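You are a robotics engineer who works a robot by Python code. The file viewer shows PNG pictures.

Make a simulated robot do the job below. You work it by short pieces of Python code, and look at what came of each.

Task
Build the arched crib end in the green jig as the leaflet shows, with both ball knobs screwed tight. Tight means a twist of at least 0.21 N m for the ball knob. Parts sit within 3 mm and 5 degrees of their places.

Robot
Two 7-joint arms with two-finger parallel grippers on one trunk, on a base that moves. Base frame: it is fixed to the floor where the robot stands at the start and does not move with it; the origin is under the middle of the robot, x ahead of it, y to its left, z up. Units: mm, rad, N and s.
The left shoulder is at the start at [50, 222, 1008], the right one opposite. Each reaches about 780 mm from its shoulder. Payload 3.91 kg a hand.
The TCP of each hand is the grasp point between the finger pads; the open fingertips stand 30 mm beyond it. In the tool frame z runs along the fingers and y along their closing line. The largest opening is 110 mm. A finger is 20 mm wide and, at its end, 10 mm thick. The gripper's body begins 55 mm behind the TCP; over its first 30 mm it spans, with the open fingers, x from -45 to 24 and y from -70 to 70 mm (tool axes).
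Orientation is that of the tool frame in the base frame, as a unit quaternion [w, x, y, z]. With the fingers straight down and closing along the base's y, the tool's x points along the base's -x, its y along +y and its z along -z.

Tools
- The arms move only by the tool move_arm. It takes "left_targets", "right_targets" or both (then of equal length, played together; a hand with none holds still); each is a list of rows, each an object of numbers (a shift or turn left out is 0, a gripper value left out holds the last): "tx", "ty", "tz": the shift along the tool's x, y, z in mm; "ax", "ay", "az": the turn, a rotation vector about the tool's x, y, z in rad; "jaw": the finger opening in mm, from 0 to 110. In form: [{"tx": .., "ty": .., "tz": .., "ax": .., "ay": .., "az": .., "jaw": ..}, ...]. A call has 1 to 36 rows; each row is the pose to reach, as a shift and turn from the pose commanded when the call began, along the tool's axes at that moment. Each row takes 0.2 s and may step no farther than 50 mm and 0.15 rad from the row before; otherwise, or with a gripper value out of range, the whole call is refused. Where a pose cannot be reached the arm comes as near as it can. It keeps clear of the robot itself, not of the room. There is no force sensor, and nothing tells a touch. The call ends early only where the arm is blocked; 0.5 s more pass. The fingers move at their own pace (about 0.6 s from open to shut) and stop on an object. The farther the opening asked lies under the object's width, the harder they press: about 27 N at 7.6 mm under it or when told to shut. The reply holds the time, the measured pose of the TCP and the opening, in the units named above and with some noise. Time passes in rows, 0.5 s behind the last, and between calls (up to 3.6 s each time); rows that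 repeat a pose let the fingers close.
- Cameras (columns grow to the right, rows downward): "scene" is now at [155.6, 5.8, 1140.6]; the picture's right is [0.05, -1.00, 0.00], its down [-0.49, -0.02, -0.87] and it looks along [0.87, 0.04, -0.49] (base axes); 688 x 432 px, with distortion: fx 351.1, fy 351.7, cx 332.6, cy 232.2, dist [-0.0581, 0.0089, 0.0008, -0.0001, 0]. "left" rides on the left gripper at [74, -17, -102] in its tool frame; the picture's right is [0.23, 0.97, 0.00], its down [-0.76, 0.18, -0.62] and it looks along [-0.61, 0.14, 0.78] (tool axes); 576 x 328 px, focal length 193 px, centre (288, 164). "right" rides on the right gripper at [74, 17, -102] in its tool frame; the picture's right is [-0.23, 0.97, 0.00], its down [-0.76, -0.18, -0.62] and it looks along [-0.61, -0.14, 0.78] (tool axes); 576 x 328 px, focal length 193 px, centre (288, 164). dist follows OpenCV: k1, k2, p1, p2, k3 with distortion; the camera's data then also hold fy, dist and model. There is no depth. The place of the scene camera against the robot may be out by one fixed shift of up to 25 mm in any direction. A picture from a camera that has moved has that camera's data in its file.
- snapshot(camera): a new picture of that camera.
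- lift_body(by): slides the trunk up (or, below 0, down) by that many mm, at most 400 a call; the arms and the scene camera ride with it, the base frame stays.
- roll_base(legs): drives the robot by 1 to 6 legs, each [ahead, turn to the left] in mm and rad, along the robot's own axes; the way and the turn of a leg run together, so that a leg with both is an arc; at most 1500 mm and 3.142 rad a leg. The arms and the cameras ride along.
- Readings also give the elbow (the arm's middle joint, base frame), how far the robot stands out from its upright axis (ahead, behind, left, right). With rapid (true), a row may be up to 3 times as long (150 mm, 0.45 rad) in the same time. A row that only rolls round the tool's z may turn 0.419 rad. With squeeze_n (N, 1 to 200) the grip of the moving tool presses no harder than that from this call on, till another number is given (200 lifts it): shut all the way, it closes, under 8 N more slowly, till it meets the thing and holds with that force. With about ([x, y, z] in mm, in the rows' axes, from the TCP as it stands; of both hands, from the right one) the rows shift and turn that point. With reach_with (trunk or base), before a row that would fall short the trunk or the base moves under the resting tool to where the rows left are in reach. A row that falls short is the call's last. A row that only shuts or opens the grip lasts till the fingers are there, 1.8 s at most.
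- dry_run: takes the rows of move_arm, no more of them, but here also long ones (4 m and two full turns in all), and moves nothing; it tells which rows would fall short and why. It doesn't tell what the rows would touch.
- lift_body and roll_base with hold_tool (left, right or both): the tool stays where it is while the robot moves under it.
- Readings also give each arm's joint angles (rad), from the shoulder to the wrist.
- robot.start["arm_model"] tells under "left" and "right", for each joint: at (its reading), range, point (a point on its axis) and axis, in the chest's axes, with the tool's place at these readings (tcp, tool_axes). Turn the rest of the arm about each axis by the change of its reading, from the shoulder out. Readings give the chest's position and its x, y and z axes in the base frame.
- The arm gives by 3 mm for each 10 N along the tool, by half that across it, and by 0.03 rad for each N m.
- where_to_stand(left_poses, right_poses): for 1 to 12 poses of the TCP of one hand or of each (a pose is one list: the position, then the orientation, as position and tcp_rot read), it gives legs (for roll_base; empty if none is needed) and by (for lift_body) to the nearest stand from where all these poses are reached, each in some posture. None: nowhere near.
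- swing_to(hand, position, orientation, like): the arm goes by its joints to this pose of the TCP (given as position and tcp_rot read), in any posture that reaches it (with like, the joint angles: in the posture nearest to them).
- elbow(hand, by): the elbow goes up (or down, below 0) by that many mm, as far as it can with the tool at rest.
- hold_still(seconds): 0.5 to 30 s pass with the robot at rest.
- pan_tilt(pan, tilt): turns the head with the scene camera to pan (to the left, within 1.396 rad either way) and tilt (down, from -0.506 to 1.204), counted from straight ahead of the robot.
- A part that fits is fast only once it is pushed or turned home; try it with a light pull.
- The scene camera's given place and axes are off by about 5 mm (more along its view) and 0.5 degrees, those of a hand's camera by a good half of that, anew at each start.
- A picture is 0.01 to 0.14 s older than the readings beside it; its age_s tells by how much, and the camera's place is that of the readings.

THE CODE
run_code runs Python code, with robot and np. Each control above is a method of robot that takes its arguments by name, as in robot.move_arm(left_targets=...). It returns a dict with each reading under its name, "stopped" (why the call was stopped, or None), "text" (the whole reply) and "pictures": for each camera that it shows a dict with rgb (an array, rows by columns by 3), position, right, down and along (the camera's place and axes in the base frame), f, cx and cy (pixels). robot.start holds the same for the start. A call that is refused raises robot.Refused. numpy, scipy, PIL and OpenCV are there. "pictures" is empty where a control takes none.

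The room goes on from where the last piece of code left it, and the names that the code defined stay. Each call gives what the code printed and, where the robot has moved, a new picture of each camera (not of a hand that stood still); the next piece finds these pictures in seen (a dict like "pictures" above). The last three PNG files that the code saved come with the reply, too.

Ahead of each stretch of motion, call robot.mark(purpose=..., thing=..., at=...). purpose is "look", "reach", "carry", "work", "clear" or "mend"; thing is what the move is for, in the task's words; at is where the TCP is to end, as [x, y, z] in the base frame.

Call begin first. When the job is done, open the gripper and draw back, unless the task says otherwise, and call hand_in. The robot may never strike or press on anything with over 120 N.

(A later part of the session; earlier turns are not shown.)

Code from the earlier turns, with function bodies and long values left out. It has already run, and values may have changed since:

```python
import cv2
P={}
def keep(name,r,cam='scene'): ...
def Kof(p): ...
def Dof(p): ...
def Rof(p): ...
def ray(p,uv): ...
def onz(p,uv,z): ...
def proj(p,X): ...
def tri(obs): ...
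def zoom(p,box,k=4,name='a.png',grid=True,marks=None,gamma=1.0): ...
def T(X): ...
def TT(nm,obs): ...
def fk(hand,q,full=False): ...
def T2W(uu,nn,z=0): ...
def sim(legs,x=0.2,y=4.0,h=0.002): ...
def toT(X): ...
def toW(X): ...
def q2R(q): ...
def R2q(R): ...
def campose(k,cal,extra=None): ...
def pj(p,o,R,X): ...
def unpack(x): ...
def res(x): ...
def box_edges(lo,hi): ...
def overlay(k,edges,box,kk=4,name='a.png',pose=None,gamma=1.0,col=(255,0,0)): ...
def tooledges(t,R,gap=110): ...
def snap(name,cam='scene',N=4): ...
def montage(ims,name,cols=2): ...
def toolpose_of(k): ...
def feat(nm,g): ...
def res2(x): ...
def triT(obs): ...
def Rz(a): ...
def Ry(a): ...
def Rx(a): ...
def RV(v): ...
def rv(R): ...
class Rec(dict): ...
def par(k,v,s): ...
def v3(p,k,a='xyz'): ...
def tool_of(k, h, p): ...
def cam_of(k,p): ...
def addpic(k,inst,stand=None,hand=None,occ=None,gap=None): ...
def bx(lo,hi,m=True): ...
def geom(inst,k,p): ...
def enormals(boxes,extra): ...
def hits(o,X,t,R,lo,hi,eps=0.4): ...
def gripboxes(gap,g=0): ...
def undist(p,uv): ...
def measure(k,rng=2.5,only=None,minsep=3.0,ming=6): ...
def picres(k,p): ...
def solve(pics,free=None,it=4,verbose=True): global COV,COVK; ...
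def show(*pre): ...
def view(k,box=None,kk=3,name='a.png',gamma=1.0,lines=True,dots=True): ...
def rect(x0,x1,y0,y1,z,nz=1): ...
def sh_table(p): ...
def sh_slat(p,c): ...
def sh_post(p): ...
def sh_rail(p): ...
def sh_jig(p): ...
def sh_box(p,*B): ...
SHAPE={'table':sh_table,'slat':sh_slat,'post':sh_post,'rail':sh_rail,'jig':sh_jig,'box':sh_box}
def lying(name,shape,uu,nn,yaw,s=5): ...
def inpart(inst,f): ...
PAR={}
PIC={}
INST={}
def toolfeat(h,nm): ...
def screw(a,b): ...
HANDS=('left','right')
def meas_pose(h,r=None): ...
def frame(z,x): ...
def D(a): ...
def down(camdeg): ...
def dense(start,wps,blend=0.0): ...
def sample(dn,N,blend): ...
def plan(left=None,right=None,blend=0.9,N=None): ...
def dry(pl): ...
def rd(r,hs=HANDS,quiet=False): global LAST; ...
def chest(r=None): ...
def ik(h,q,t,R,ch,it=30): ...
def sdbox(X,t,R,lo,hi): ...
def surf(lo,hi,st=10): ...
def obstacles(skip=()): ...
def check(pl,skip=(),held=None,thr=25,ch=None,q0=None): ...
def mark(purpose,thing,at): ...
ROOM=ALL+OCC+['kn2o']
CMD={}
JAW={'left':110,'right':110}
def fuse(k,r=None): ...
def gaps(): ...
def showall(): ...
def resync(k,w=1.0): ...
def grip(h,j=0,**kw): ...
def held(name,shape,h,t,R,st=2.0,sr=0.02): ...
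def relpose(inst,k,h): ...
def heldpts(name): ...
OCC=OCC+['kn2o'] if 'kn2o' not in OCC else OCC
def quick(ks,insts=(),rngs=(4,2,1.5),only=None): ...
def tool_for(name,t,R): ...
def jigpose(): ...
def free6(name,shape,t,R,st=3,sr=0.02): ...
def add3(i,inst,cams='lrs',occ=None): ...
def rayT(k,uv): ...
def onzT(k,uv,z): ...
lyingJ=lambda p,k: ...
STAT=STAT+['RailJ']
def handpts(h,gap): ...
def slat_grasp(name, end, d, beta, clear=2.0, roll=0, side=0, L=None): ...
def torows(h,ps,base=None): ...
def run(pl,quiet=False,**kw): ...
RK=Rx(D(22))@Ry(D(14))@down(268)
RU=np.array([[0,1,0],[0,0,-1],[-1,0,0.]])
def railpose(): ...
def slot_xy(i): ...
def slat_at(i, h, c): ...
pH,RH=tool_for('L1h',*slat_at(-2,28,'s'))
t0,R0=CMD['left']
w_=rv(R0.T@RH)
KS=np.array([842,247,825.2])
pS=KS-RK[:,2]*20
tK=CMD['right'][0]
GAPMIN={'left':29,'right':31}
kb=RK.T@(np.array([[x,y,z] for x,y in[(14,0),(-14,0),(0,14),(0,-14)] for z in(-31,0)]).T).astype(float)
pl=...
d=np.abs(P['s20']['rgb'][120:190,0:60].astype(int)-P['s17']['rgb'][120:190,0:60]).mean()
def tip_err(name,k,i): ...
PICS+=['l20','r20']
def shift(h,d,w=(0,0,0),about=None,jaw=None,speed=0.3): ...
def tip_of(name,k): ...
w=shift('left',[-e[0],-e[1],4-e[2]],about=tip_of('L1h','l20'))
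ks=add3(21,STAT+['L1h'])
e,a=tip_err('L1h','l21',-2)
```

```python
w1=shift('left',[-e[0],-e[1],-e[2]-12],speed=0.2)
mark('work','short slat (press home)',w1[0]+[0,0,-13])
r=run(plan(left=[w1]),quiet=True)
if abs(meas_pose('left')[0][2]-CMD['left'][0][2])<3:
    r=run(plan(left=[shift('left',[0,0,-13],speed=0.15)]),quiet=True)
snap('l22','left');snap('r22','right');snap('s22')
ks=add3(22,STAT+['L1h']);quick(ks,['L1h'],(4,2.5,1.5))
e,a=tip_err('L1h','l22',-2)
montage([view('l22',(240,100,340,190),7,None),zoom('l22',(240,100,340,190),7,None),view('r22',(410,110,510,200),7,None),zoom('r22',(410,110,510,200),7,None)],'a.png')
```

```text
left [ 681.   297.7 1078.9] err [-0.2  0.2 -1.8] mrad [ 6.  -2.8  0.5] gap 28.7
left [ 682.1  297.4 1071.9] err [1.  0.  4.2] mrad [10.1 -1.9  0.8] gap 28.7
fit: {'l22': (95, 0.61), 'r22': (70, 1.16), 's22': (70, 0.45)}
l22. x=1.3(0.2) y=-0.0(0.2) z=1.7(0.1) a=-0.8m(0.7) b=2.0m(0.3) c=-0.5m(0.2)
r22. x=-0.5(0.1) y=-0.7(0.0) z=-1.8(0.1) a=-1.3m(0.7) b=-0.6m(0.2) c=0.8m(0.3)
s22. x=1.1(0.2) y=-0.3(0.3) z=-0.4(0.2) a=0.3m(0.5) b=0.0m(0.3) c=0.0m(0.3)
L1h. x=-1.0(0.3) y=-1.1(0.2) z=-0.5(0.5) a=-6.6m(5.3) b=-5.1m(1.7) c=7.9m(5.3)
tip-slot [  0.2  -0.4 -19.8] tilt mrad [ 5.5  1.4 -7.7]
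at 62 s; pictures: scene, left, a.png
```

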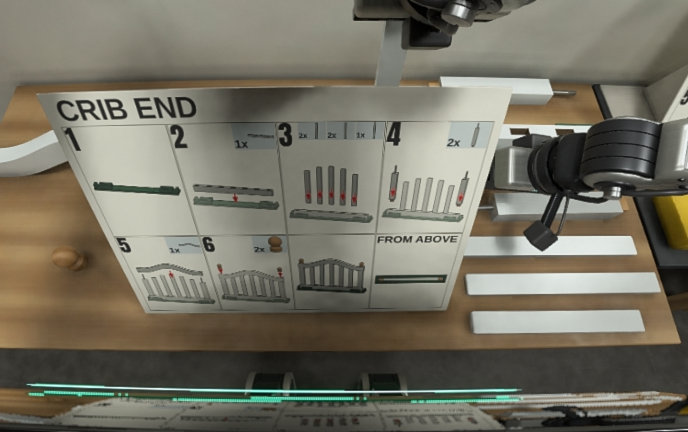

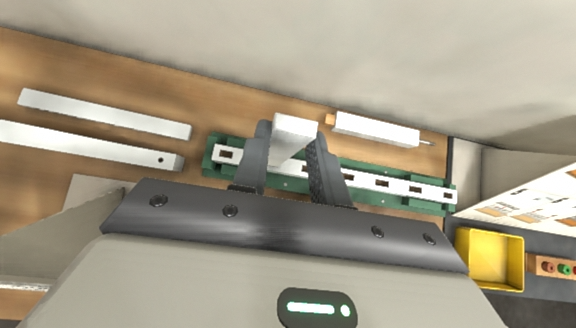

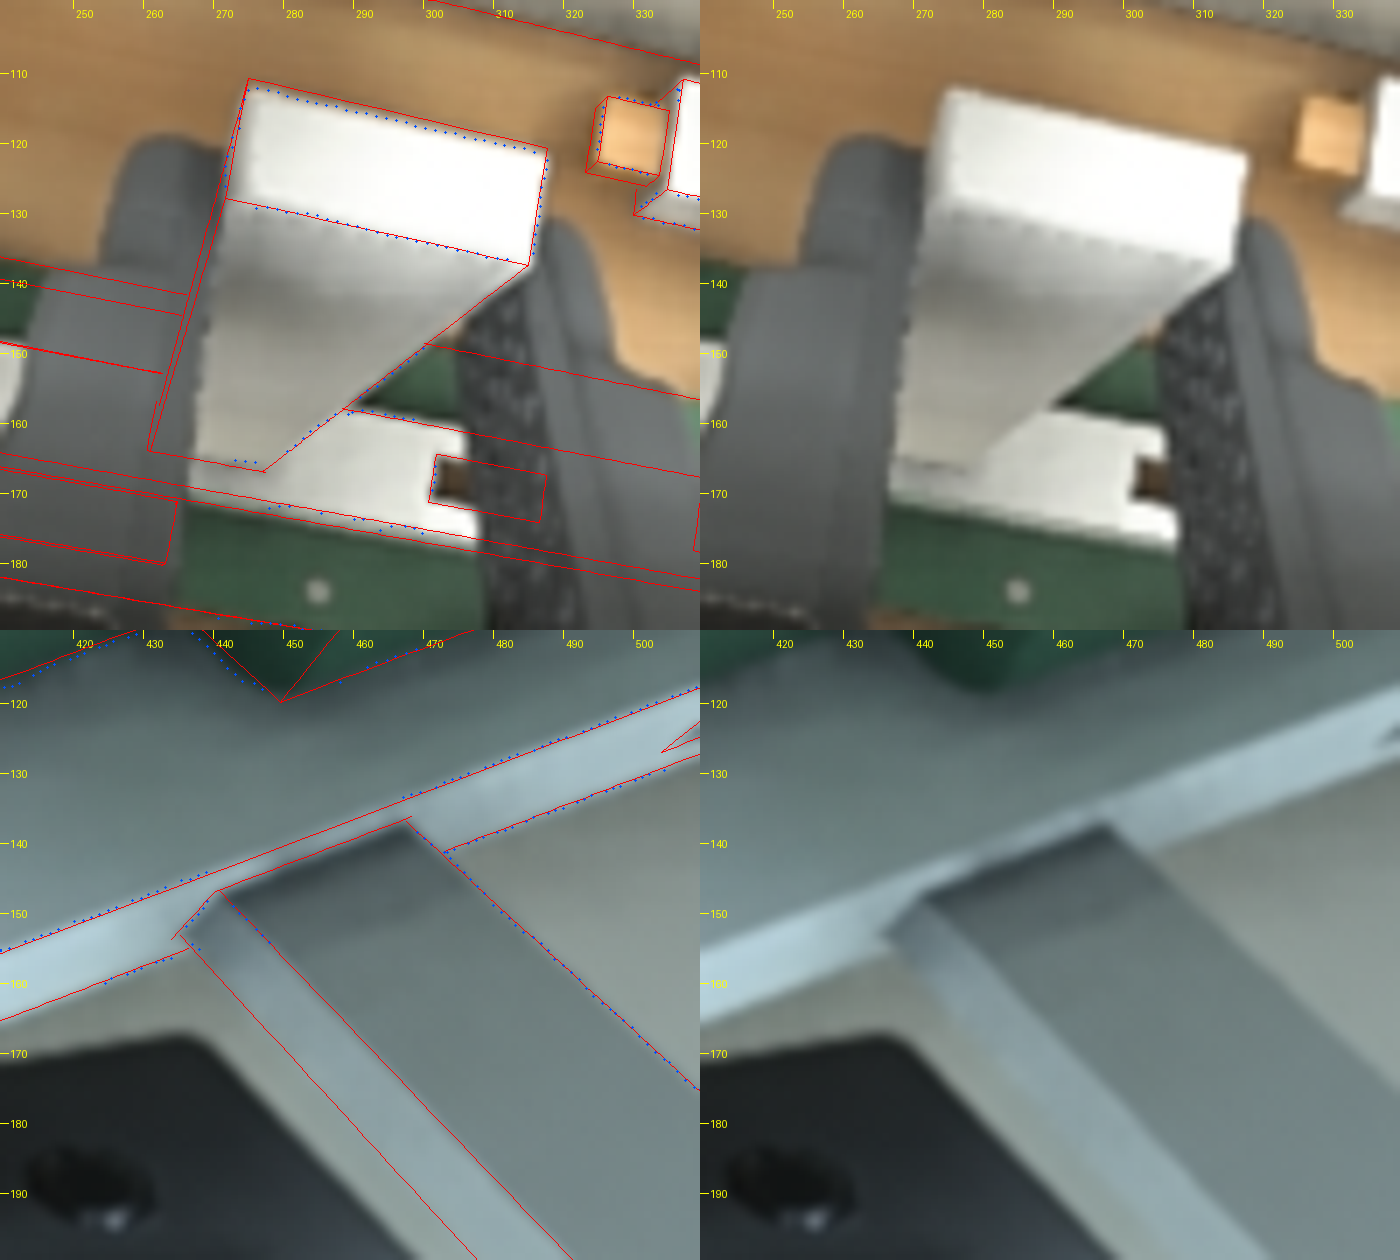

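```python
mark('work','short slat (light pull)',CMD['left'][0]+[0,0,9])
r=run(plan(left=[shift('left',[0,0,9],speed=0.15)]),quiet=True)
snap('l23','left');snap('r23','right');snap('s23')
ks=add3(23,STAT+['L1h']);quick(ks,['L1h'],(4,2.5,1.5))
e,a=tip_err('L1h','l23',-2)
def flow(k1,k2,box):
    a=cv2.cvtColor(P[k1]['rgb'],cv2.COLOR_RGB2GRAY).astype(np.float32);b=cv2.cvtColor(P[k2]['rgb'],cv2.COLOR_RGB2GRAY).astype(np.float32)
    x0,y0,x1,y1=box;W=np.eye(2,3,dtype=np.float32);W[:,2]=[x0,y0]
    c,W=cv2.findTransformECC(a[y0:y1,x0:x1],b,W,cv2.MOTION_TRANSLATION,(3,100,1e-6),None,1);return np.round(W[:,2]-[x0,y0],2).tolist(),round(c,3)
print('rail end',flow('r22','r23',(500,95,555,130)),'jig',flow('r22','r23',(420,70,470,105)))
print('rail right',flow('r22','r23',(60,255,115,290)))
```

```text
left [ 683.8  297.3 1074.8] err [ 2.6 -0.1 -1.9] mrad [7.  0.8 1.9] gap 28.7
fit: {'l23': (91, 0.56), 'r23': (70, 1.03), 's23': (69, 0.43)}
l23. x=-0.2(0.2) y=0.1(0.2) z=-1.1(0.1) a=-0.7m(0.7) b=3.3m(0.3) c=0.8m(0.2)
r23. x=-0.5(0.1) y=-0.6(0.0) z=-1.9(0.1) a=-1.5m(0.7) b=-0.4m(0.2) c=0.7m(0.3)
s23. x=1.1(0.2) y=-0.3(0.3) z=-0.4(0.2) a=0.2m(0.5) b=-0.1m(0.3) c=-0.0m(0.3)
L1h. x=-0.9(0.3) y=-1.1(0.2) z=-0.8(0.4) a=-0.3m(5.6) b=-3.8m(1.7) c=0.7m(5.6)
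tip-slot [  0.4  -0.7 -15.5] tilt mrad [4.3 1.5 0.6]
rail end ([0.14, -0.28], 0.997) jig ([-0.16, -0.11], 0.996)
rail right ([-0.17, -0.01], 0.999)
at 63 s; pictures: scene, left
```

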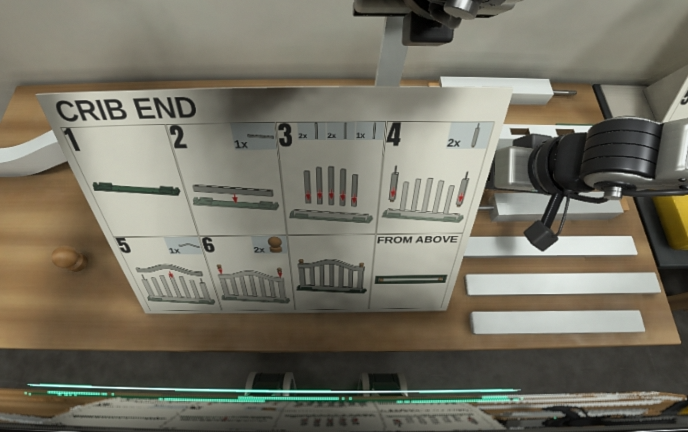

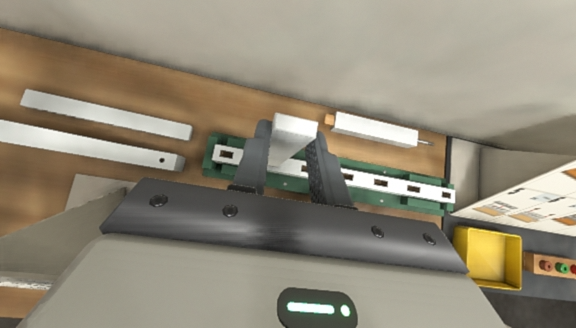

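```python
z23=CMD['left'][0].copy()
w1=shift('left',[0,0.3,20],speed=0.25)
mark('work','short slat (press home again)',z23+[0,0,-13])
r=run(plan(left=[w1]),quiet=True)
r=run(plan(left=[shift('left',[0,0,-20],speed=0.22),shift('left',[0,0,-33],speed=0.15)],blend=0.2),quiet=True)
snap('l24','left');snap('r24','right');snap('s24')
ks=add3(24,STAT+['L1h']);quick(ks,['L1h'],(4,2.5,1.5))
e,a=tip_err('L1h','l24',-2)
print('slat in hand',flow('l22','l24',(268,105,322,145)))
print('rail end',flow('r22','r24',(500,95,555,130)),'jig',flow('r22','r24',(420,70,470,105)))
```

```text
left [ 681.   297.4 1096.7] err [-0.2 -0.3 -0. ] mrad [-4.6 -0.7  2.3] gap 28.7
left [ 683.2  299.2 1070.1] err [2.  1.5 6.4] mrad [14.4 -3.1  0.9] gap 28.7
fit: {'l24': (93, 0.53), 'r24': (69, 1.12), 's24': (70, 0.37)}
l24. x=1.8(0.2) y=0.6(0.2) z=1.0(0.1) a=-0.7m(0.7) b=1.7m(0.3) c=-1.2m(0.2)
r24. x=-0.2(0.1) y=-0.6(0.0) z=-1.4(0.1) a=-2.5m(0.7) b=1.4m(0.2) c=0.6m(0.3)
s24. x=1.0(0.2) y=-0.3(0.3) z=-0.4(0.2) a=0.2m(0.5) b=-0.1m(0.3) c=0.1m(0.3)
L1h. x=-0.9(0.3) y=-1.1(0.2) z=-0.7(0.4) a=-4.5m(5.5) b=-14.0m(1.8) c=7.6m(5.3)
tip-slot [  0.2  -0.4 -19.8] tilt mrad [ 0.8  2.2 -5.5]
slat in hand ([0.11, -0.17], 0.997)
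rail end ([-0.88, 0.12], 0.997) jig ([-0.32, 0.19], 0.996)
at 66 s; pictures: scene, left
```

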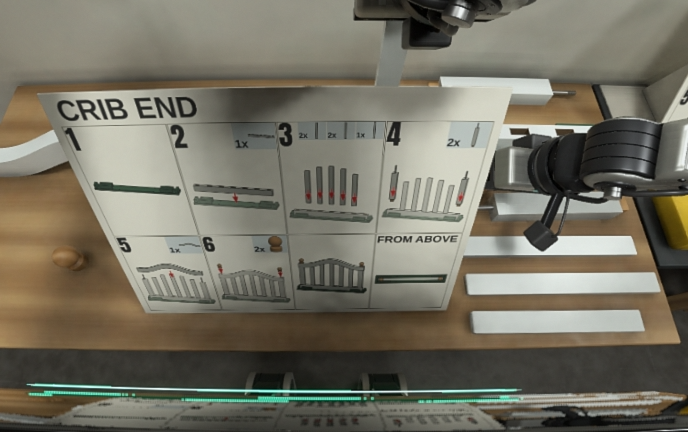

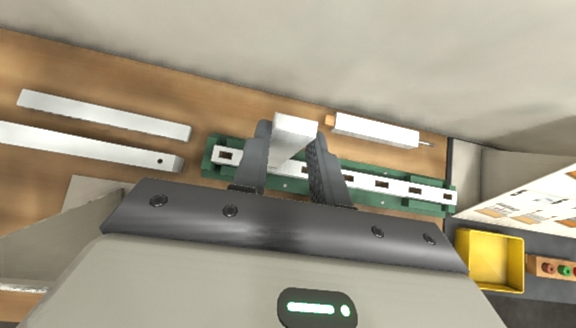

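```python
mark('work','short slat (light pull)',CMD['left'][0]+[0,0,10])
r=run(plan(left=[shift('left',[0,0,9.7],speed=0.1)]),quiet=True)
snap('l25','left');snap('r25','right');snap('s25')
ks=add3(25,STAT+['L1h']);quick(ks,['L1h'],(2.5,1.5))
e,a=tip_err('L1h','l25',-2)
print('slat in hand',flow('l24','l25',(268,105,322,145)))
print('rail end',flow('r24','r25',(500,95,555,130)),'jig',flow('r24','r25',(420,70,470,105)),'rail mid',flow('r24','r25',(360,150,420,172)))
```

```text
left [ 681.1  299.8 1073.7] err [-0.1  2.1  0.3] mrad [ 3.5 -2.1  0.2] gap 28.7
fit: {'l25': (94, 0.65), 'r25': (67, 0.95), 's25': (70, 0.38)}
l25. x=-0.0(0.2) y=1.1(0.2) z=0.2(0.1) a=-0.0m(0.7) b=2.9m(0.3) c=1.7m(0.2)
r25. x=-0.0(0.1) y=-0.0(0.0) z=-2.5(0.1) a=-2.1m(0.7) b=1.2m(0.2) c=2.4m(0.3)
s25. x=1.0(0.2) y=-0.1(0.3) z=-0.3(0.2) a=-0.0m(0.5) b=0.0m(0.3) c=0.0m(0.3)
L1h. x=-0.8(0.3) y=-1.2(0.2) z=-0.9(0.4) a=-5.5m(5.4) b=-5.1m(1.7) c=6.1m(5.3)
tip-slot [ -0.2  -0.5 -18.7] tilt mrad [-1.6 -0.1 -7.7]
slat in hand ([-0.05, 0.11], 0.997)
rail end ([0.85, -0.11], 0.997) jig ([0.34, -0.12], 0.997) rail mid ([0.21, 0.15], 0.998)
at 67 s; pictures: scene
```

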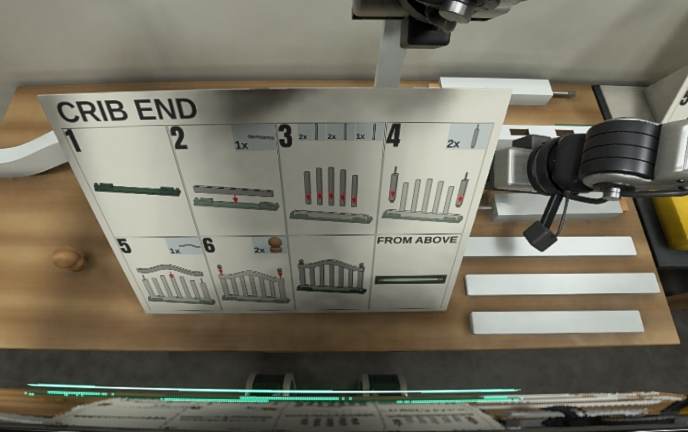

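```python
mark('carry','short slat',CMD['left'][0]+[0,0,-2.5])
r=run(plan(left=[shift('left',[0,0,-2.5],speed=0.1)]),quiet=True)
mark('clear','short slat',CMD['left'][0])
r=grip('left',48)
snap('l26','left');snap('r26','right');snap('s26')
def standing(name,i,shape,depth=19.8):
    for a,s in zip('xyz',(0.5,0.5,0.7)): par(name+'.'+a,0,s)
    for a in 'abc': par(name+'.'+a,0,0.02)
    def pose(p,k):
        t,R=INST['RailJ'][1](p,k);x=i*p['rail.p'] if abs(i)<3 else np.sign(i)*p['rail.pe'];Q=R@RV(v3(p,name+'.','abc'))
        if shape[0]=='slat': base=t+R@(np.array([x,0,p['rail.h']-depth])+v3(p,name+'.'));return base+Q@np.array([0,p['slat.t']/2,p['slat.L'+shape[1]]/2]),Q@RU
        base=t+R@(np.array([x,0,p['rail.h']])+v3(p,name+'.'));return base+Q@np.array([0,p['post.h']/2,p['post.L']/2]),Q@RU
    INST[name]=(shape,pose)
standing('Sm2',-2,('slat','s'));STAT.append('Sm2');ROOM.append('Sm2')
ks=add3(26,STAT);quick(ks,['Sm2'],(4,2.5,1.5))
montage([view('l26',(230,100,340,190),6,None),view('s26',(350,0,460,90),6,None)],'a.png')
```

```text
left [ 682.5  298.9 1071.8] err [1.3 1.1 0.9] mrad [2.2 0.2 1.1] gap 28.7
left [ 682.3  299.2 1070. ] err [ 1.1  1.5 -0.9] mrad [4.4 1.5 1.6] gap 48.0
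fit: {'l26': (89, 0.63), 'r26': (69, 1.02), 's26': (72, 0.37)}
l26. x=0.2(0.2) y=0.6(0.2) z=0.7(0.1) a=0.0m(0.7) b=2.1m(0.3) c=1.0m(0.2)
r26. x=-0.1(0.1) y=0.0(0.0) z=-2.4(0.1) a=-2.4m(0.7) b=1.2m(0.2) c=2.2m(0.3)
s26. x=1.1(0.2) y=-0.1(0.3) z=-0.3(0.2) a=0.0m(0.5) b=0.2m(0.3) c=-0.1m(0.3)
Sm2. x=-0.0(0.3) y=-0.3(0.3) z=-1.3(0.5) a=-1.4m(1.7) b=2.1m(1.5) c=-3.9m(7.5)
at 68 s; pictures: scene, left, a.png
```

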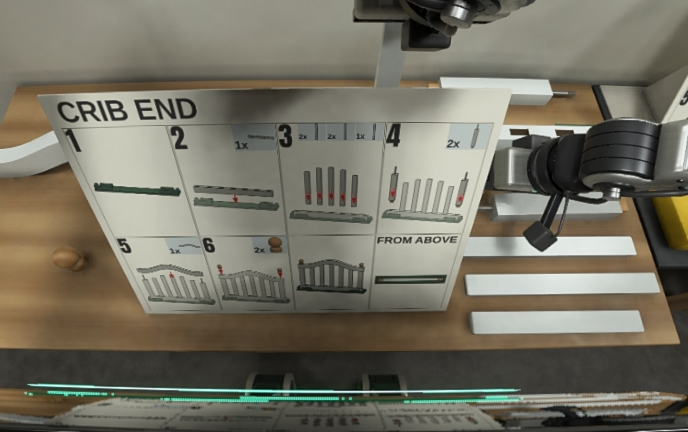

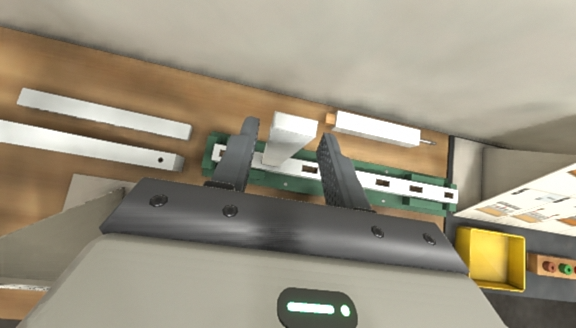

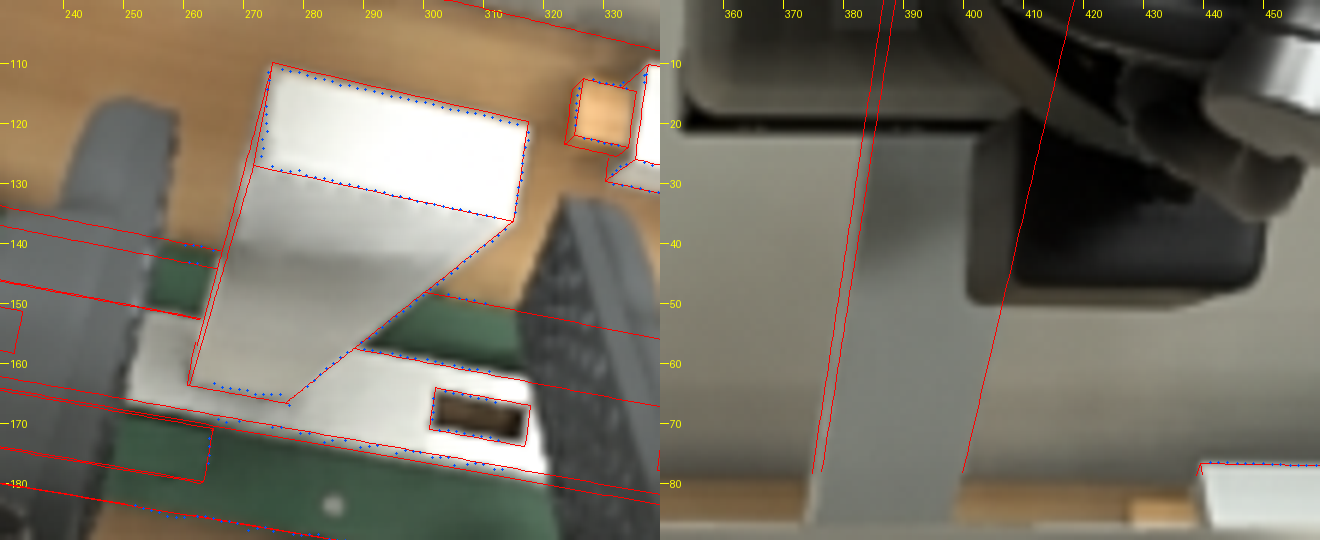

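```python
from scipy.interpolate import CubicSpline
KX=np.array([0,40,80,120,160,200,250.])
def arch_prof(p,x):
    zb=np.array([p[f'arch.b{i}'] for i in range(5)]+[p['arch.b5'],0]);zt=np.array([p[f'arch.t{i}'] for i in range(7)])
    ax=np.minimum(np.abs(x),250)
    return np.maximum(CubicSpline(KX,zb,bc_type='clamped')(ax),0),CubicSpline(KX,zt,bc_type='clamped')(ax)
def sh_arch(p):
    L=p['arch.L']/2;w=p['arch.w']/2;xs=np.r_[-L,np.linspace(-216,216,25),L];zb,zt=arch_prof(p,xs);B=[];ex=[]
    for i in range(len(xs)-1):
        B.append(bx([xs[i]-.5,-w,max(zb[i],zb[i+1])],[xs[i+1]+.5,w,min(zt[i],zt[i+1])],False));dx=xs[i+1]-xs[i]
        for s in(1,-1):
            ex.append(((xs[i],s*w,zt[i]),(xs[i+1],s*w,zt[i+1]),(0,s,0),np.array([-(zt[i+1]-zt[i]),0,dx])/np.hypot(dx,zt[i+1]-zt[i])))
            ex.append(((xs[i],s*w,zb[i]),(xs[i+1],s*w,zb[i+1]),(0,s,0),np.array([(zb[i+1]-zb[i]),0,-dx])/np.hypot(dx,zb[i+1]-zb[i])))
    for s in(1,-1):
        ex+=[((s*L,-w,zt[0]),(s*L,w,zt[0]),(s,0,0),(0,0,1)),((s*L,-w,0),(s*L,w,0),(s,0,0),(0,0,-1))]+[((s*L,q*w,0),(s*L,q*w,zt[0]),(s,0,0),(0,q,0)) for q in(1,-1)]
    return B,ex
SHAPE['arch']=sh_arch
par('arch.L',500,2);par('arch.w',28,2);par('arch.hx',228.4,2)
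for i,x in enumerate(KX):
    z=52*0.5*(1+np.cos(np.pi*min(x/215,1)))
    if i<6: par(f'arch.b{i}',z,6)
    par(f'arch.t{i}',z+44,6)
lying('Ar',('arch',),268.5,290,0.012)
AP=['s0','s5','l6','l8','r8','l9','r9','l10','l16','l17','s8','s7','l20','l21']
for k in AP:
    if 'Ar' not in PIC[k]['inst']: PIC[k]['inst'].append('Ar')
    PIC[k]['occ']=[o for o in PIC[k]['occ'] if o!='archo']
def hole(s,inst='Ar'): return inpart(inst,lambda p:(s*p['arch.hx'],0,p['arch.t6']))
for k,s,uv in [('s0',-1,(221.3,234)),('s5',-1,(181.7,306.8)),('l6',-1,(410.2,133)),('s0',1,(426.5,188.7)),('r8',1,(408.4,49)),('r9',1,(270.5,29.5)),('l16',-1,(470.7,117.3))]: PIC[k]['pts'].append((hole(s),uv,0.4))
fr=lambda x:x.startswith(('arch.','Ar.'))
solve(AP,free=fr,it=1,verbose=False)
for rng in(5,3,2,1.5):
    for k in AP: measure(k,rng,only=['Ar'])
    solve(AP,free=fr,it=1,verbose=rng==1.5)
show('arch.','Ar.')
view('s0',(195,160,440,275),6,'a.png');view('l16',(330,0,576,200),4,'b.png');view('l9',(350,0,450,220),4,'c.png')
```

```text
fit: {'s0': (105, 0.51), 's5': (122, 0.51), 'l6': (137, 0.68), 'l8': (161, 0.6), 'r8': (169, 0.7), 'l9': (96, 0.43), 'r9': (65, 0.52), 'l10': (82, 0.31), 'l16': (64, 1.0), 'l17': (51, 1.59), 's8': (135, 0.48), 's7': (145, 0.5), 'l20': (124, 0.41), 'l21': (125, 0.42)}
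arch. L=500.6(0.1) w=27.9(0.0) hx=228.5(0.2) b0=60.7(0.4) t0=102.9(0.0) b1=55.4(0.1) t1=97.4(0.0) b2=40.7(0.1) t2=82.8(0.0) b3=22.5(0.1) t3=64.6(0.0) b4=7.1(0.1) t4=49.2(0.0) b5=1.1(0.1) t5=42.8(0.0) t6=43.1(0.1)
Ar. u=269.7(0.1) n=288.5(0.0) yaw=8.8m(0.2)
at 68 s; pictures: a.png, b.png, c.png
```

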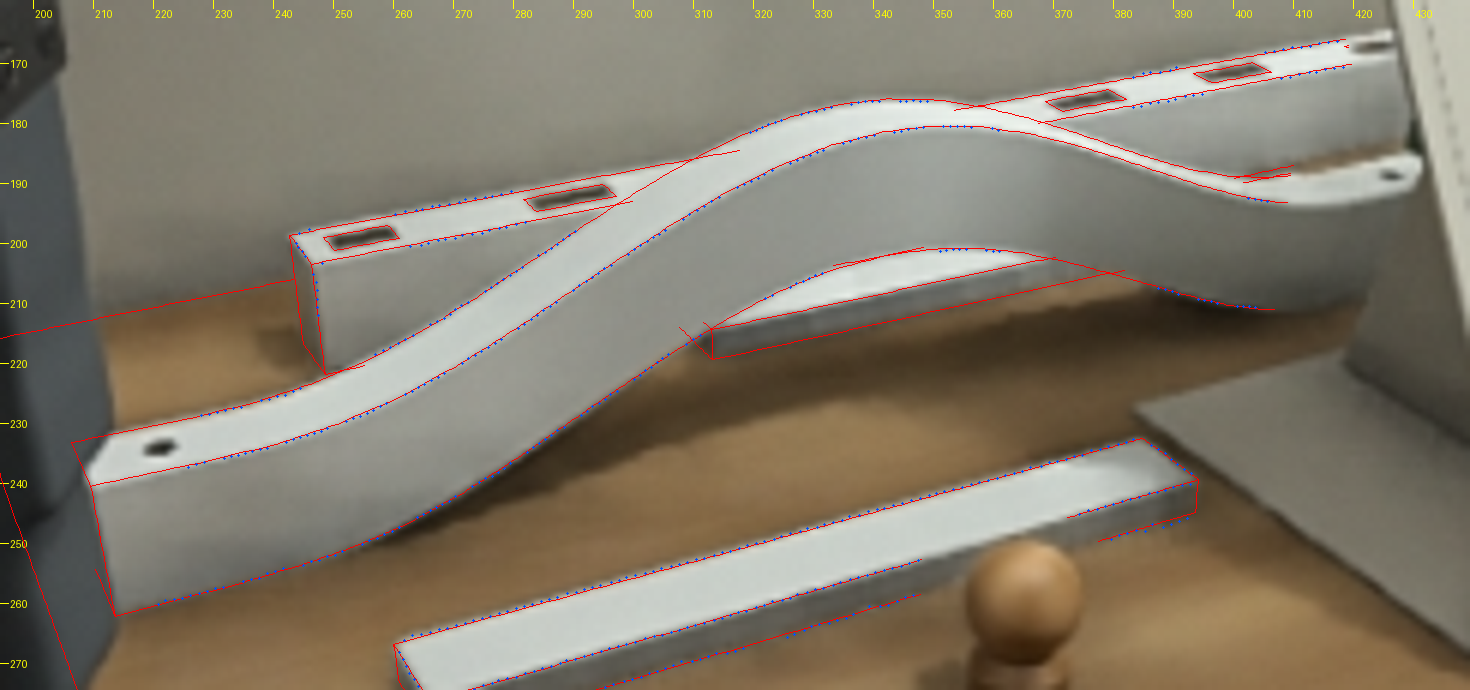

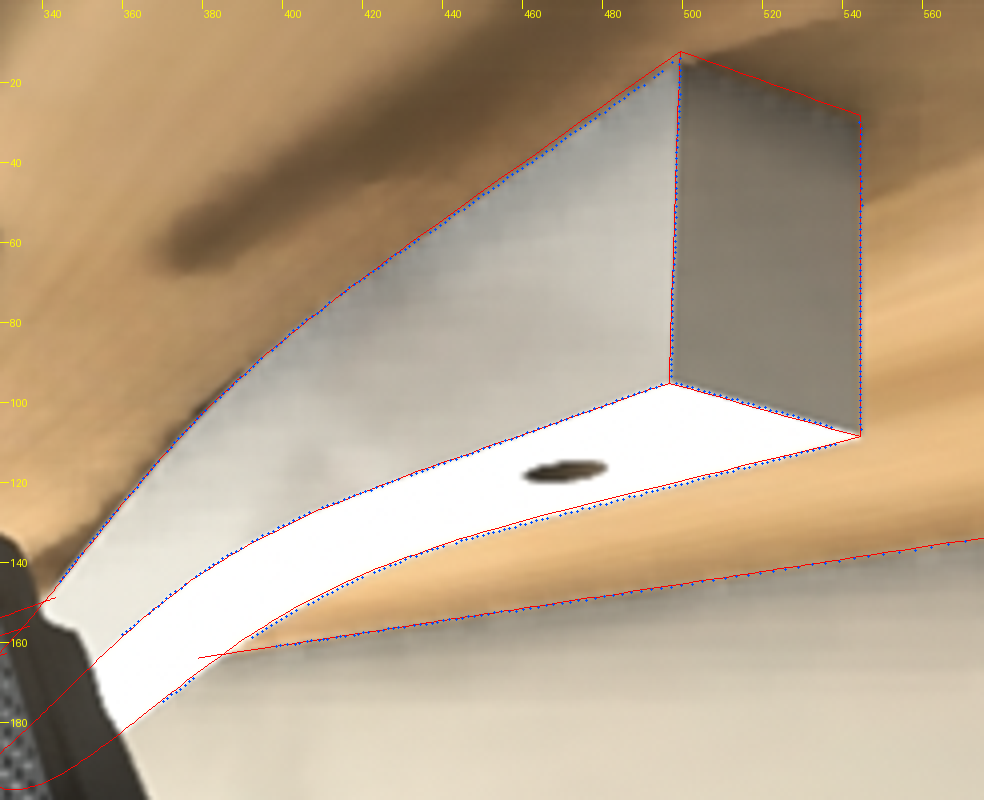

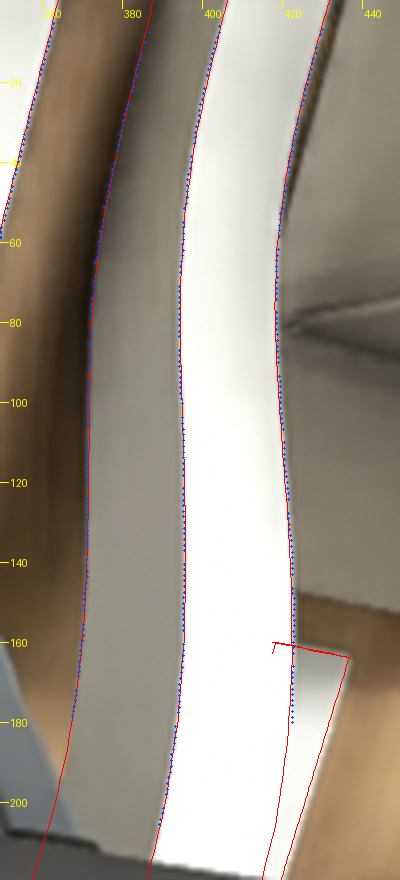

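```python
ROOM.remove('archo');ROOM.append('Ar');OCC=[o for o in OCC if o!='archo']+['Ar']
PICS+=['l21','l26','s26'];solve(PICS,it=1,verbose=False);show('table.z','RailJ.','L2.','P2.','left.','right.','slat.','post.')
def check(pl,skip=(),held=None,thr=25,ch=None,q0=None,verbose=True):
    global WORST
    O=obstacles(skip);ch=ch or chest();res={};WORST={}
    for h in pl:
        q=np.array((q0 or {}).get(h,LAST[h+'_joint angles']));worst={};emax=0;qs=[]
        prev=None;seq=[]
        for ps in pl[h]:
            if prev is not None: seq.append(((prev[0]+ps[0])/2,prev[1]@RV(rv(prev[1].T@ps[1])/2),(prev[2]+ps[2])/2))
            seq.append(ps);prev=ps
        res[h+'_pts']=[]
        for i,(t,R,j) in enumerate(seq):
            q,e=ik(h,q,t,R,ch);emax=max(emax,e);qs.append(q);p,Rt,pts,axs=fk(h,q,True);W=pts@ch[1].T+ch[0]
            parts={k:(v@R.T+t,0) for k,v in handpts(h,max(j,GAPMIN.get(h,0))).items()}
            parts['upper']=(np.linspace(W[1],W[3],12),58);parts['fore']=(np.linspace(W[3],W[5],14),50);parts['wrist']=(np.linspace(t-R[:,2]*190,t-R[:,2]*150,3),48)
            if held and h in held: parts['held']=(held[h]@R.T+t,0)
            res[h+'_pts'].append(parts)
            for nm,(X,rad) in parts.items():
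                c=X.mean(0);rr=np.linalg.norm(X-c,axis=1).max()
                for on,ot,oR,lo,hi in O:
                    if sdbox(c[None],ot,oR,lo,hi)[0]-rr-rad>thr: continue
                    d=sdbox(X,ot,oR,lo,hi).min()-rad
                    if d<thr and d<worst.get((nm,on),(1e9,))[0]: worst[(nm,on)]=(round(float(d),1),i/2)
        qs=np.array(qs);res[h]=q
        if verbose:
            print(h,'rows',len(pl[h]),'ikerr %.3f'%emax,'end q',[round(float(x),2) for x in q],'elbow',W[3],'reach %.0f'%np.linalg.norm(W[5]-W[1]),'| J4 max %.2f J6 max %.2f'%(qs[:,3].max(),np.abs(qs[:,5]).max()),'J7 %.2f..%.2f'%(qs[:,6].min(),qs[:,6].max()))
            print('   near:',{f'{a}-{b}':v for (a,b),v in sorted(worst.items(),key=lambda x:x[1])})
        for (a,b),v in worst.items(): WORST[(h,a,b)]=v[0]
        res[h+'_err']=emax
    return res
def safe(m=8,ok=()):
    bad={k:v for k,v in WORST.items() if v<m and f'{k[1]}-{k[2]}' not in ok}
    if bad: print('NOT SAFE',bad)
    return not bad
pL2,RL2=slat_grasp('L2',-1,17,45,side=11,clear=2.5)
a=18;t,R=INST['P2'][1](PAR,None);C2=t+[0,0,PAR['post.h']/2];RP2=Rz(0.006)@Rx(D(a))@down(180)
s_=(C2[2]-34*np.sin(D(a))-(795+2.3))/np.cos(D(a));pP2=C2+RP2[:,2]*(s_-30)+[3,0,0];print(s_,pP2)
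tl,Rl=CMD['left'];tr,Rr=CMD['right'];GAPMIN={}
wL=[(tl-Rl[:,2]*45+[0,0,10],Rl,50,0.7),((520,300,1170),Rl@RV(rv(Rl.T@RL2)*0.35),60),(pL2+[0,0,160],RL2,62)]
wR=[(tr+[3,0,60],Rr,50,0.7),((890,330,1000),Rr@RV(rv(Rr.T@RP2)*0.6),50),(pP2-RP2[:,2]*60+[0,0,80],RP2,48)]
pl=plan(left=wL,right=wR);res=check(pl);dry(pl)
ch=chest();ch2=(ch[0]-[0,0,80],ch[1])
sv=dict(CMD);CMD.update(left=(pL2+[0,0,80],RL2),right=(pP2-RP2[:,2]*60,RP2))
check(plan(left=[(pL2,RL2,62)],right=[(pP2,RP2,48)]),ch=ch2,q0=res);CMD.update(sv)
```

```text
table.z =795.0(0.3)
RailJ. u=831.2(0.2) n=323.1(0.2) yaw=8.9m(0.5)
L2. u=380.6(0.2) n=355.2(0.2) yaw=-13.0m(0.7)
P2. u=903.2(0.2) n=443.9(0.2) yaw=3148.5m(0.7)
left. x=-1.7(0.1) y=-0.7(0.2) z=-1.4(0.3) a=1.8m(0.4) b=5.1m(0.3) c=-1.0m(0.5)
right. x=0.0(0.1) y=2.3(0.2) z=-1.6(0.3) a=-1.9m(0.5) b=-3.0m(0.5) c=0.6m(0.5)
slat. Ls=247.0(0.2) Lm=279.5(0.2) Ll=291.5(0.2) w=29.6(0.0) t=11.5(0.1)
post. L=199.9(0.2) w=35.7(0.1) h=27.4(0.1) tw=21.4(0.1) tt=10.4(0.2) tl=20.3(0.1) sl=68.0(4.0)
0.9753594139180065 [906.3 434.9 836.3]
left rows 18 ikerr 0.001 end q [1.15, 0.95, -1.21, 0.92, -0.98, 1.52, 1.42] elbow [ 147.    87.1 1165. ] reach 543 | J4 max 2.00 J6 max 1.69 J7 1.42..1.96
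   near: {'fing-Sm2': (8.8, 0.0)}
right rows 18 ikerr 0.001 end q [1.59, 0.88, -1.87, 1.47, -1.73, 1.03, -0.92] elbow [1041.2  114.7 1233.3] reach 461 | J4 max 2.14 J6 max 1.03 J7 -1.90..-0.92
   near: {'fing-kn2o': (5.2, 0.0), 'fing-P1': (11.1, 0.0), 'fing-tab': (19.2, 0.0), 'fing-J': (22.5, 0.0), 'fing-wall': (22.8, 17.0)}
dry: every row is in reach
left rows 3 ikerr 0.001 end q [1.04, 0.82, -1.23, 0.68, -0.98, 1.47, 1.23] elbow [ 174.2  103.5 1051.8] reach 565 | J4 max 0.88 J6 max 1.51 J7 1.23..1.38
   near: {'fing-tab': (2.5, 2.0), 'fing-L2': (4.4, 1.5), 'hous-Ar': (7.7, 2.0), 'fing-Ar': (18.5, 2.0)}
right rows 3 ikerr 0.001 end q [1.46, 0.78, -1.88, 1.29, -1.73, 0.91, -0.97] elbow [1019.6  133.8 1126. ] reach 492 | J4 max 1.44 J6 max 1.00 J7 -0.97..-0.93
   near: {'fing-tab': (2.3, 2.0), 'fing-P2': (3.1, 1.5), 'fing-wall': (4.2, 2.0), 'hous-wall': (7.6, 2.0)}
at 68 s; pictures: scene
```

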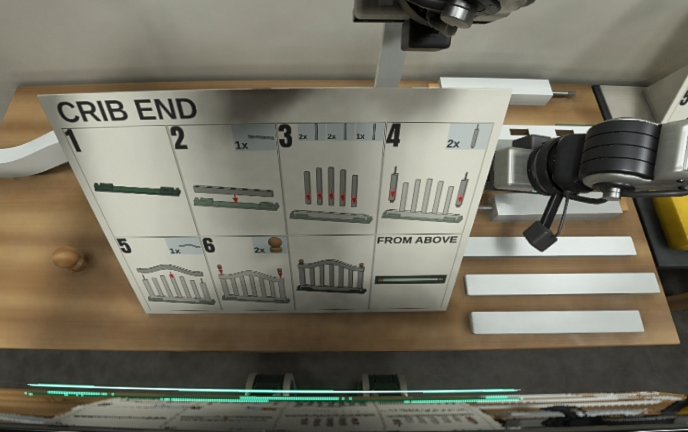

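```python
wR=[(tr-Rr[:,2]*35,Rr,50,0.7),(tr-Rr[:,2]*35+[10,15,50],Rr@RV(rv(Rr.T@RP2)*0.1),50),((890,330,1000),Rr@RV(rv(Rr.T@RP2)*0.6),50),(pP2-RP2[:,2]*60+[0,0,80],RP2,48)]
pl=plan(left=wL,right=wR);res=check(pl)
def lift(by):
    r=robot.lift_body(by=by)
    for h in HANDS: CMD[h]=(CMD[h][0]+[0,0,by],CMD[h][1])
    rd(r);return r
if safe(4) and dry(pl):
    mark('reach','middle slat (left hand) and back post (right hand)',pL2+[0,0,80])
    r=run(pl)
    if not r['bad']:
        lift(-80)
        snap('l27','left');snap('r27','right');snap('s27')
```

```text
left rows 18 ikerr 0.001 end q [1.15, 0.95, -1.21, 0.92, -0.98, 1.52, 1.42] elbow [ 147.    87.1 1165. ] reach 543 | J4 max 2.00 J6 max 1.69 J7 1.42..1.96
   near: {'fing-Sm2': (8.8, 0.0)}
right rows 18 ikerr 0.001 end q [1.58, 0.88, -1.86, 1.47, -1.73, 1.03, -0.92] elbow [1041.3  114.7 1233. ] reach 461 | J4 max 2.17 J6 max 1.03 J7 -1.87..-0.92
   near: {'fing-kn2o': (3.7, 0.0), 'fing-P1': (7.2, 0.0), 'fing-tab': (17.7, 0.0), 'fing-wall': (22.8, 17.0), 'fing-J': (24.3, 0.0)}
NOT SAFE {('right', 'fing', 'kn2o'): 3.7}
at 68 s; pictures: none, as the robot has not moved
```

```python
if safe(4,ok=['fing-kn2o']) and dry(pl):
    mark('reach','middle slat (left hand) and back post (right hand)',pL2+[0,0,80])
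    r=run(pl)
    if not r['bad']:
        lift(-80)
        snap('l27','left');snap('r27','right');snap('s27')
        ks=add3(27,STAT);quick(ks,[],(4,2.5,1.5))
        montage([view('l27',(150,0,450,200),3,None),view('r27',(150,0,450,200),3,None)],'a.png')
```

```text
dry: every row is in reach
t 72.6 chest [ 600.7 -137.6 1233.6]
left [245.6 367.8 984.5] err [ 1.8 -0.2 -1.3] mrad [-0.6  1.7  1.5] gap 61.9 elbow [ 149.4   84.5 1158.9] q [1.14, 0.95, -1.2, 0.93, -0.99, 1.52, 1.43]
right [906.9 414.6 974.9] err [ 0.5 -1.7  1.5] mrad [ 1.6 -3.   1.2] gap 48.5 elbow [1041.8  114.1 1226.6] q [1.56, 0.89, -1.82, 1.48, -1.75, 1.06, -0.92]
t 74.1 chest [ 600.7 -138.7 1150.7]
left [245.3 369.2 904.8] err [ 1.5  1.3 -1. ] mrad [-0.9  2.4  2.4] gap 61.9 elbow [ 146.    88.3 1084.1] q [1.17, 0.96, -1.25, 0.93, -0.96, 1.51, 1.42]
right [906.8 415.1 894.7] err [ 0.4 -1.2  1.3] mrad [ 1.9 -2.8  0.3] gap 48.5 elbow [1044.1  115.7 1148.9] q [1.6, 0.89, -1.86, 1.48, -1.73, 1.05, -0.92]
fit: {'l27': (29, 0.53), 'r27': (67, 0.55), 's27': (119, 0.57)}
l27. x=-0.1(0.2) y=0.7(0.1) z=1.1(0.2) a=-0.8m(0.8) b=-1.0m(0.5) c=0.5m(0.4)
r27. x=0.4(0.1) y=0.9(0.0) z=-1.4(0.1) a=-2.5m(0.3) b=-0.8m(0.6) c=0.9m(0.4)
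s27. x=0.2(0.2) y=0.3(0.2) z=-0.5(0.3) a=-0.7m(0.5) b=-0.9m(0.5) c=-0.6m(0.3)
at 74 s; pictures: scene, right, left, a.png
```

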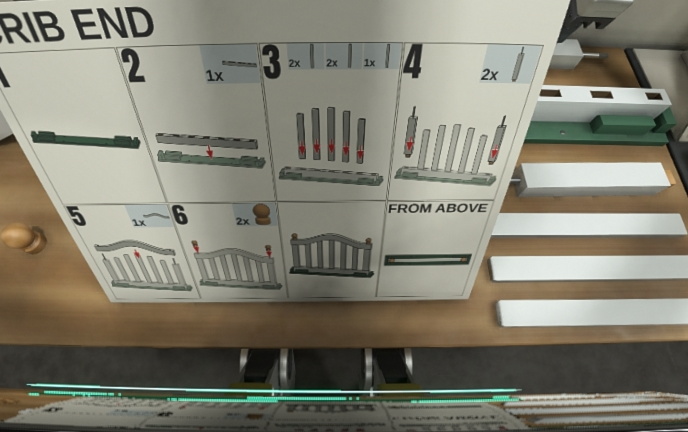

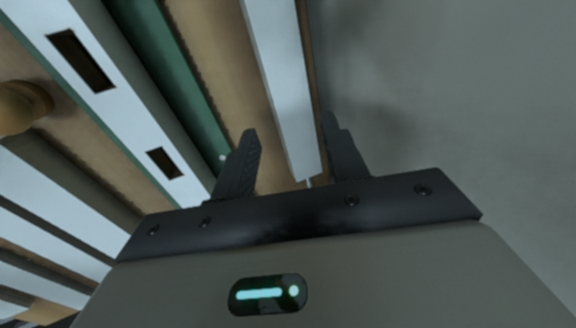

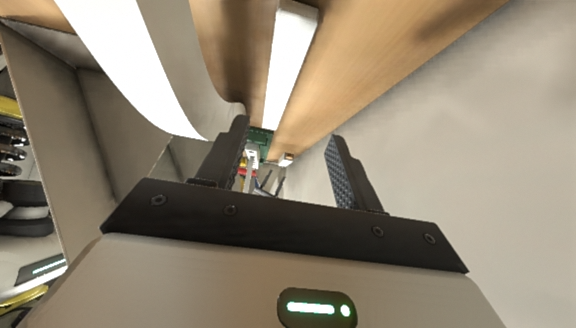

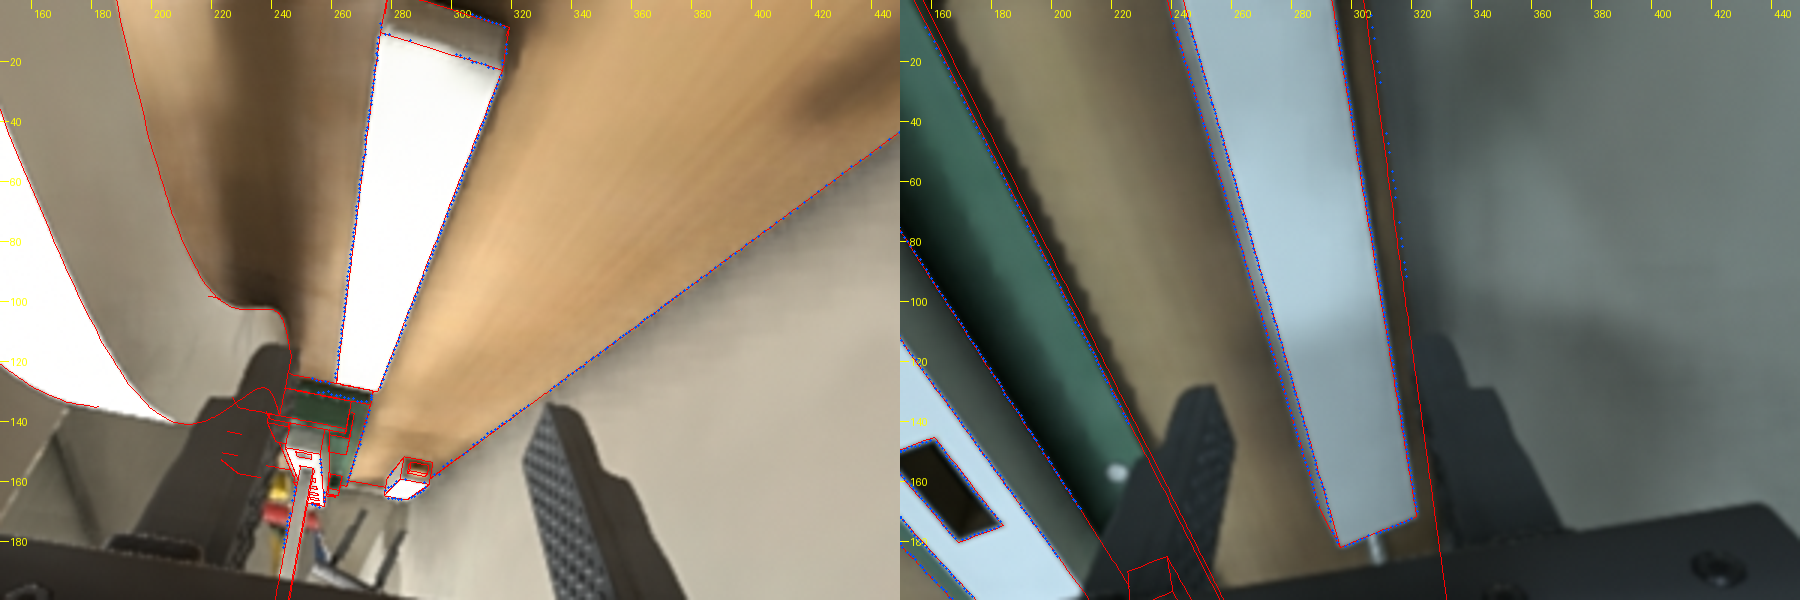

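```python
resync('l27',0.8);resync('r27',0.8);PICS+=['l27','r27']
pl=plan(left=[(pL2+[0,0,25],RL2,62,0.6),(pL2,RL2,62,0.3)],right=[(pP2-RP2[:,2]*25,RP2,48,0.5),(pP2,RP2,48,0.3)],blend=0.4)
check(pl)
if safe(2):
    mark('reach','middle slat (left hand) and back post (right hand)',pL2)
    r=run(pl)
    snap('l28','left');snap('r28','right')
    ks=add3(28,STAT,'lr');quick(ks,[],(3,2,1.5))
    t,R=tool_of('l28','left',PAR);print('tip corner',t+R@[10,0,30],'vs',pL2+RL2@[10,0,30])
    t,R=tool_of('r28','right',PAR);print('post in tool',R.T@(C2-t))
    montage([view('l28',(200,80,400,200),4,None),view('r28',(200,80,400,200),4,None,gamma=.7)],'a.png')
```

```text
resync left [1.4 0.7 0.1] [-0.1  2.8  4.7]
resync right [ 0.4 -1.   1.9] [-0.7 -4.6  1. ]
left rows 6 ikerr 0.001 end q [1.06, 0.83, -1.26, 0.69, -0.96, 1.47, 1.23] elbow [ 172.6  103.  1050.6] reach 564 | J4 max 0.91 J6 max 1.51 J7 1.23..1.41
   near: {'fing-tab': (2.5, 5.0), 'fing-L2': (5.2, 5.0), 'hous-Ar': (7.7, 4.0), 'fing-Ar': (18.1, 2.0)}
right rows 6 ikerr 0.000 end q [1.47, 0.78, -1.88, 1.29, -1.72, 0.92, -0.97] elbow [1020.3  132.8 1122.8] reach 491 | J4 max 1.46 J6 max 1.03 J7 -0.97..-0.93
   near: {'fing-tab': (2.3, 5.0), 'fing-P2': (2.8, 3.5), 'fing-wall': (4.2, 5.0), 'hous-wall': (7.6, 5.0)}
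t 75.7 chest [ 600.6 -138.5 1150.7]
left [243.8 369.1 824.1] err [-0.1  1.2 -1.7] mrad [-0.3 -0.3  3.5] gap 61.9 elbow [ 170.5  104.6 1050. ] q [1.05, 0.83, -1.25, 0.7, -0.96, 1.47, 1.24]
right [906.6 433.5 835.6] err [ 0.3 -1.4 -0.7] mrad [ 1.7 -2.5 -1.5] gap 48.5 elbow [1023.8  132.2 1123.6] q [1.46, 0.79, -1.87, 1.3, -1.74, 0.93, -0.96]
fit: {'l28': (24, 1.13), 'r28': (28, 0.54)}
l28. x=-0.4(0.3) y=1.2(0.1) z=0.5(0.1) a=0.5m(0.8) b=-1.3m(0.6) c=0.4m(0.5)
r28. x=-1.4(0.1) y=-0.0(0.0) z=-2.2(0.1) a=-1.2m(0.6) b=-0.9m(0.7) c=-2.1m(0.6)
tip corner [259.  368.1 796.1] vs [258.  367.8 797.5]
post in tool [ 2.8  1.1 27.6]
at 76 s; pictures: scene, right, left, a.png
```

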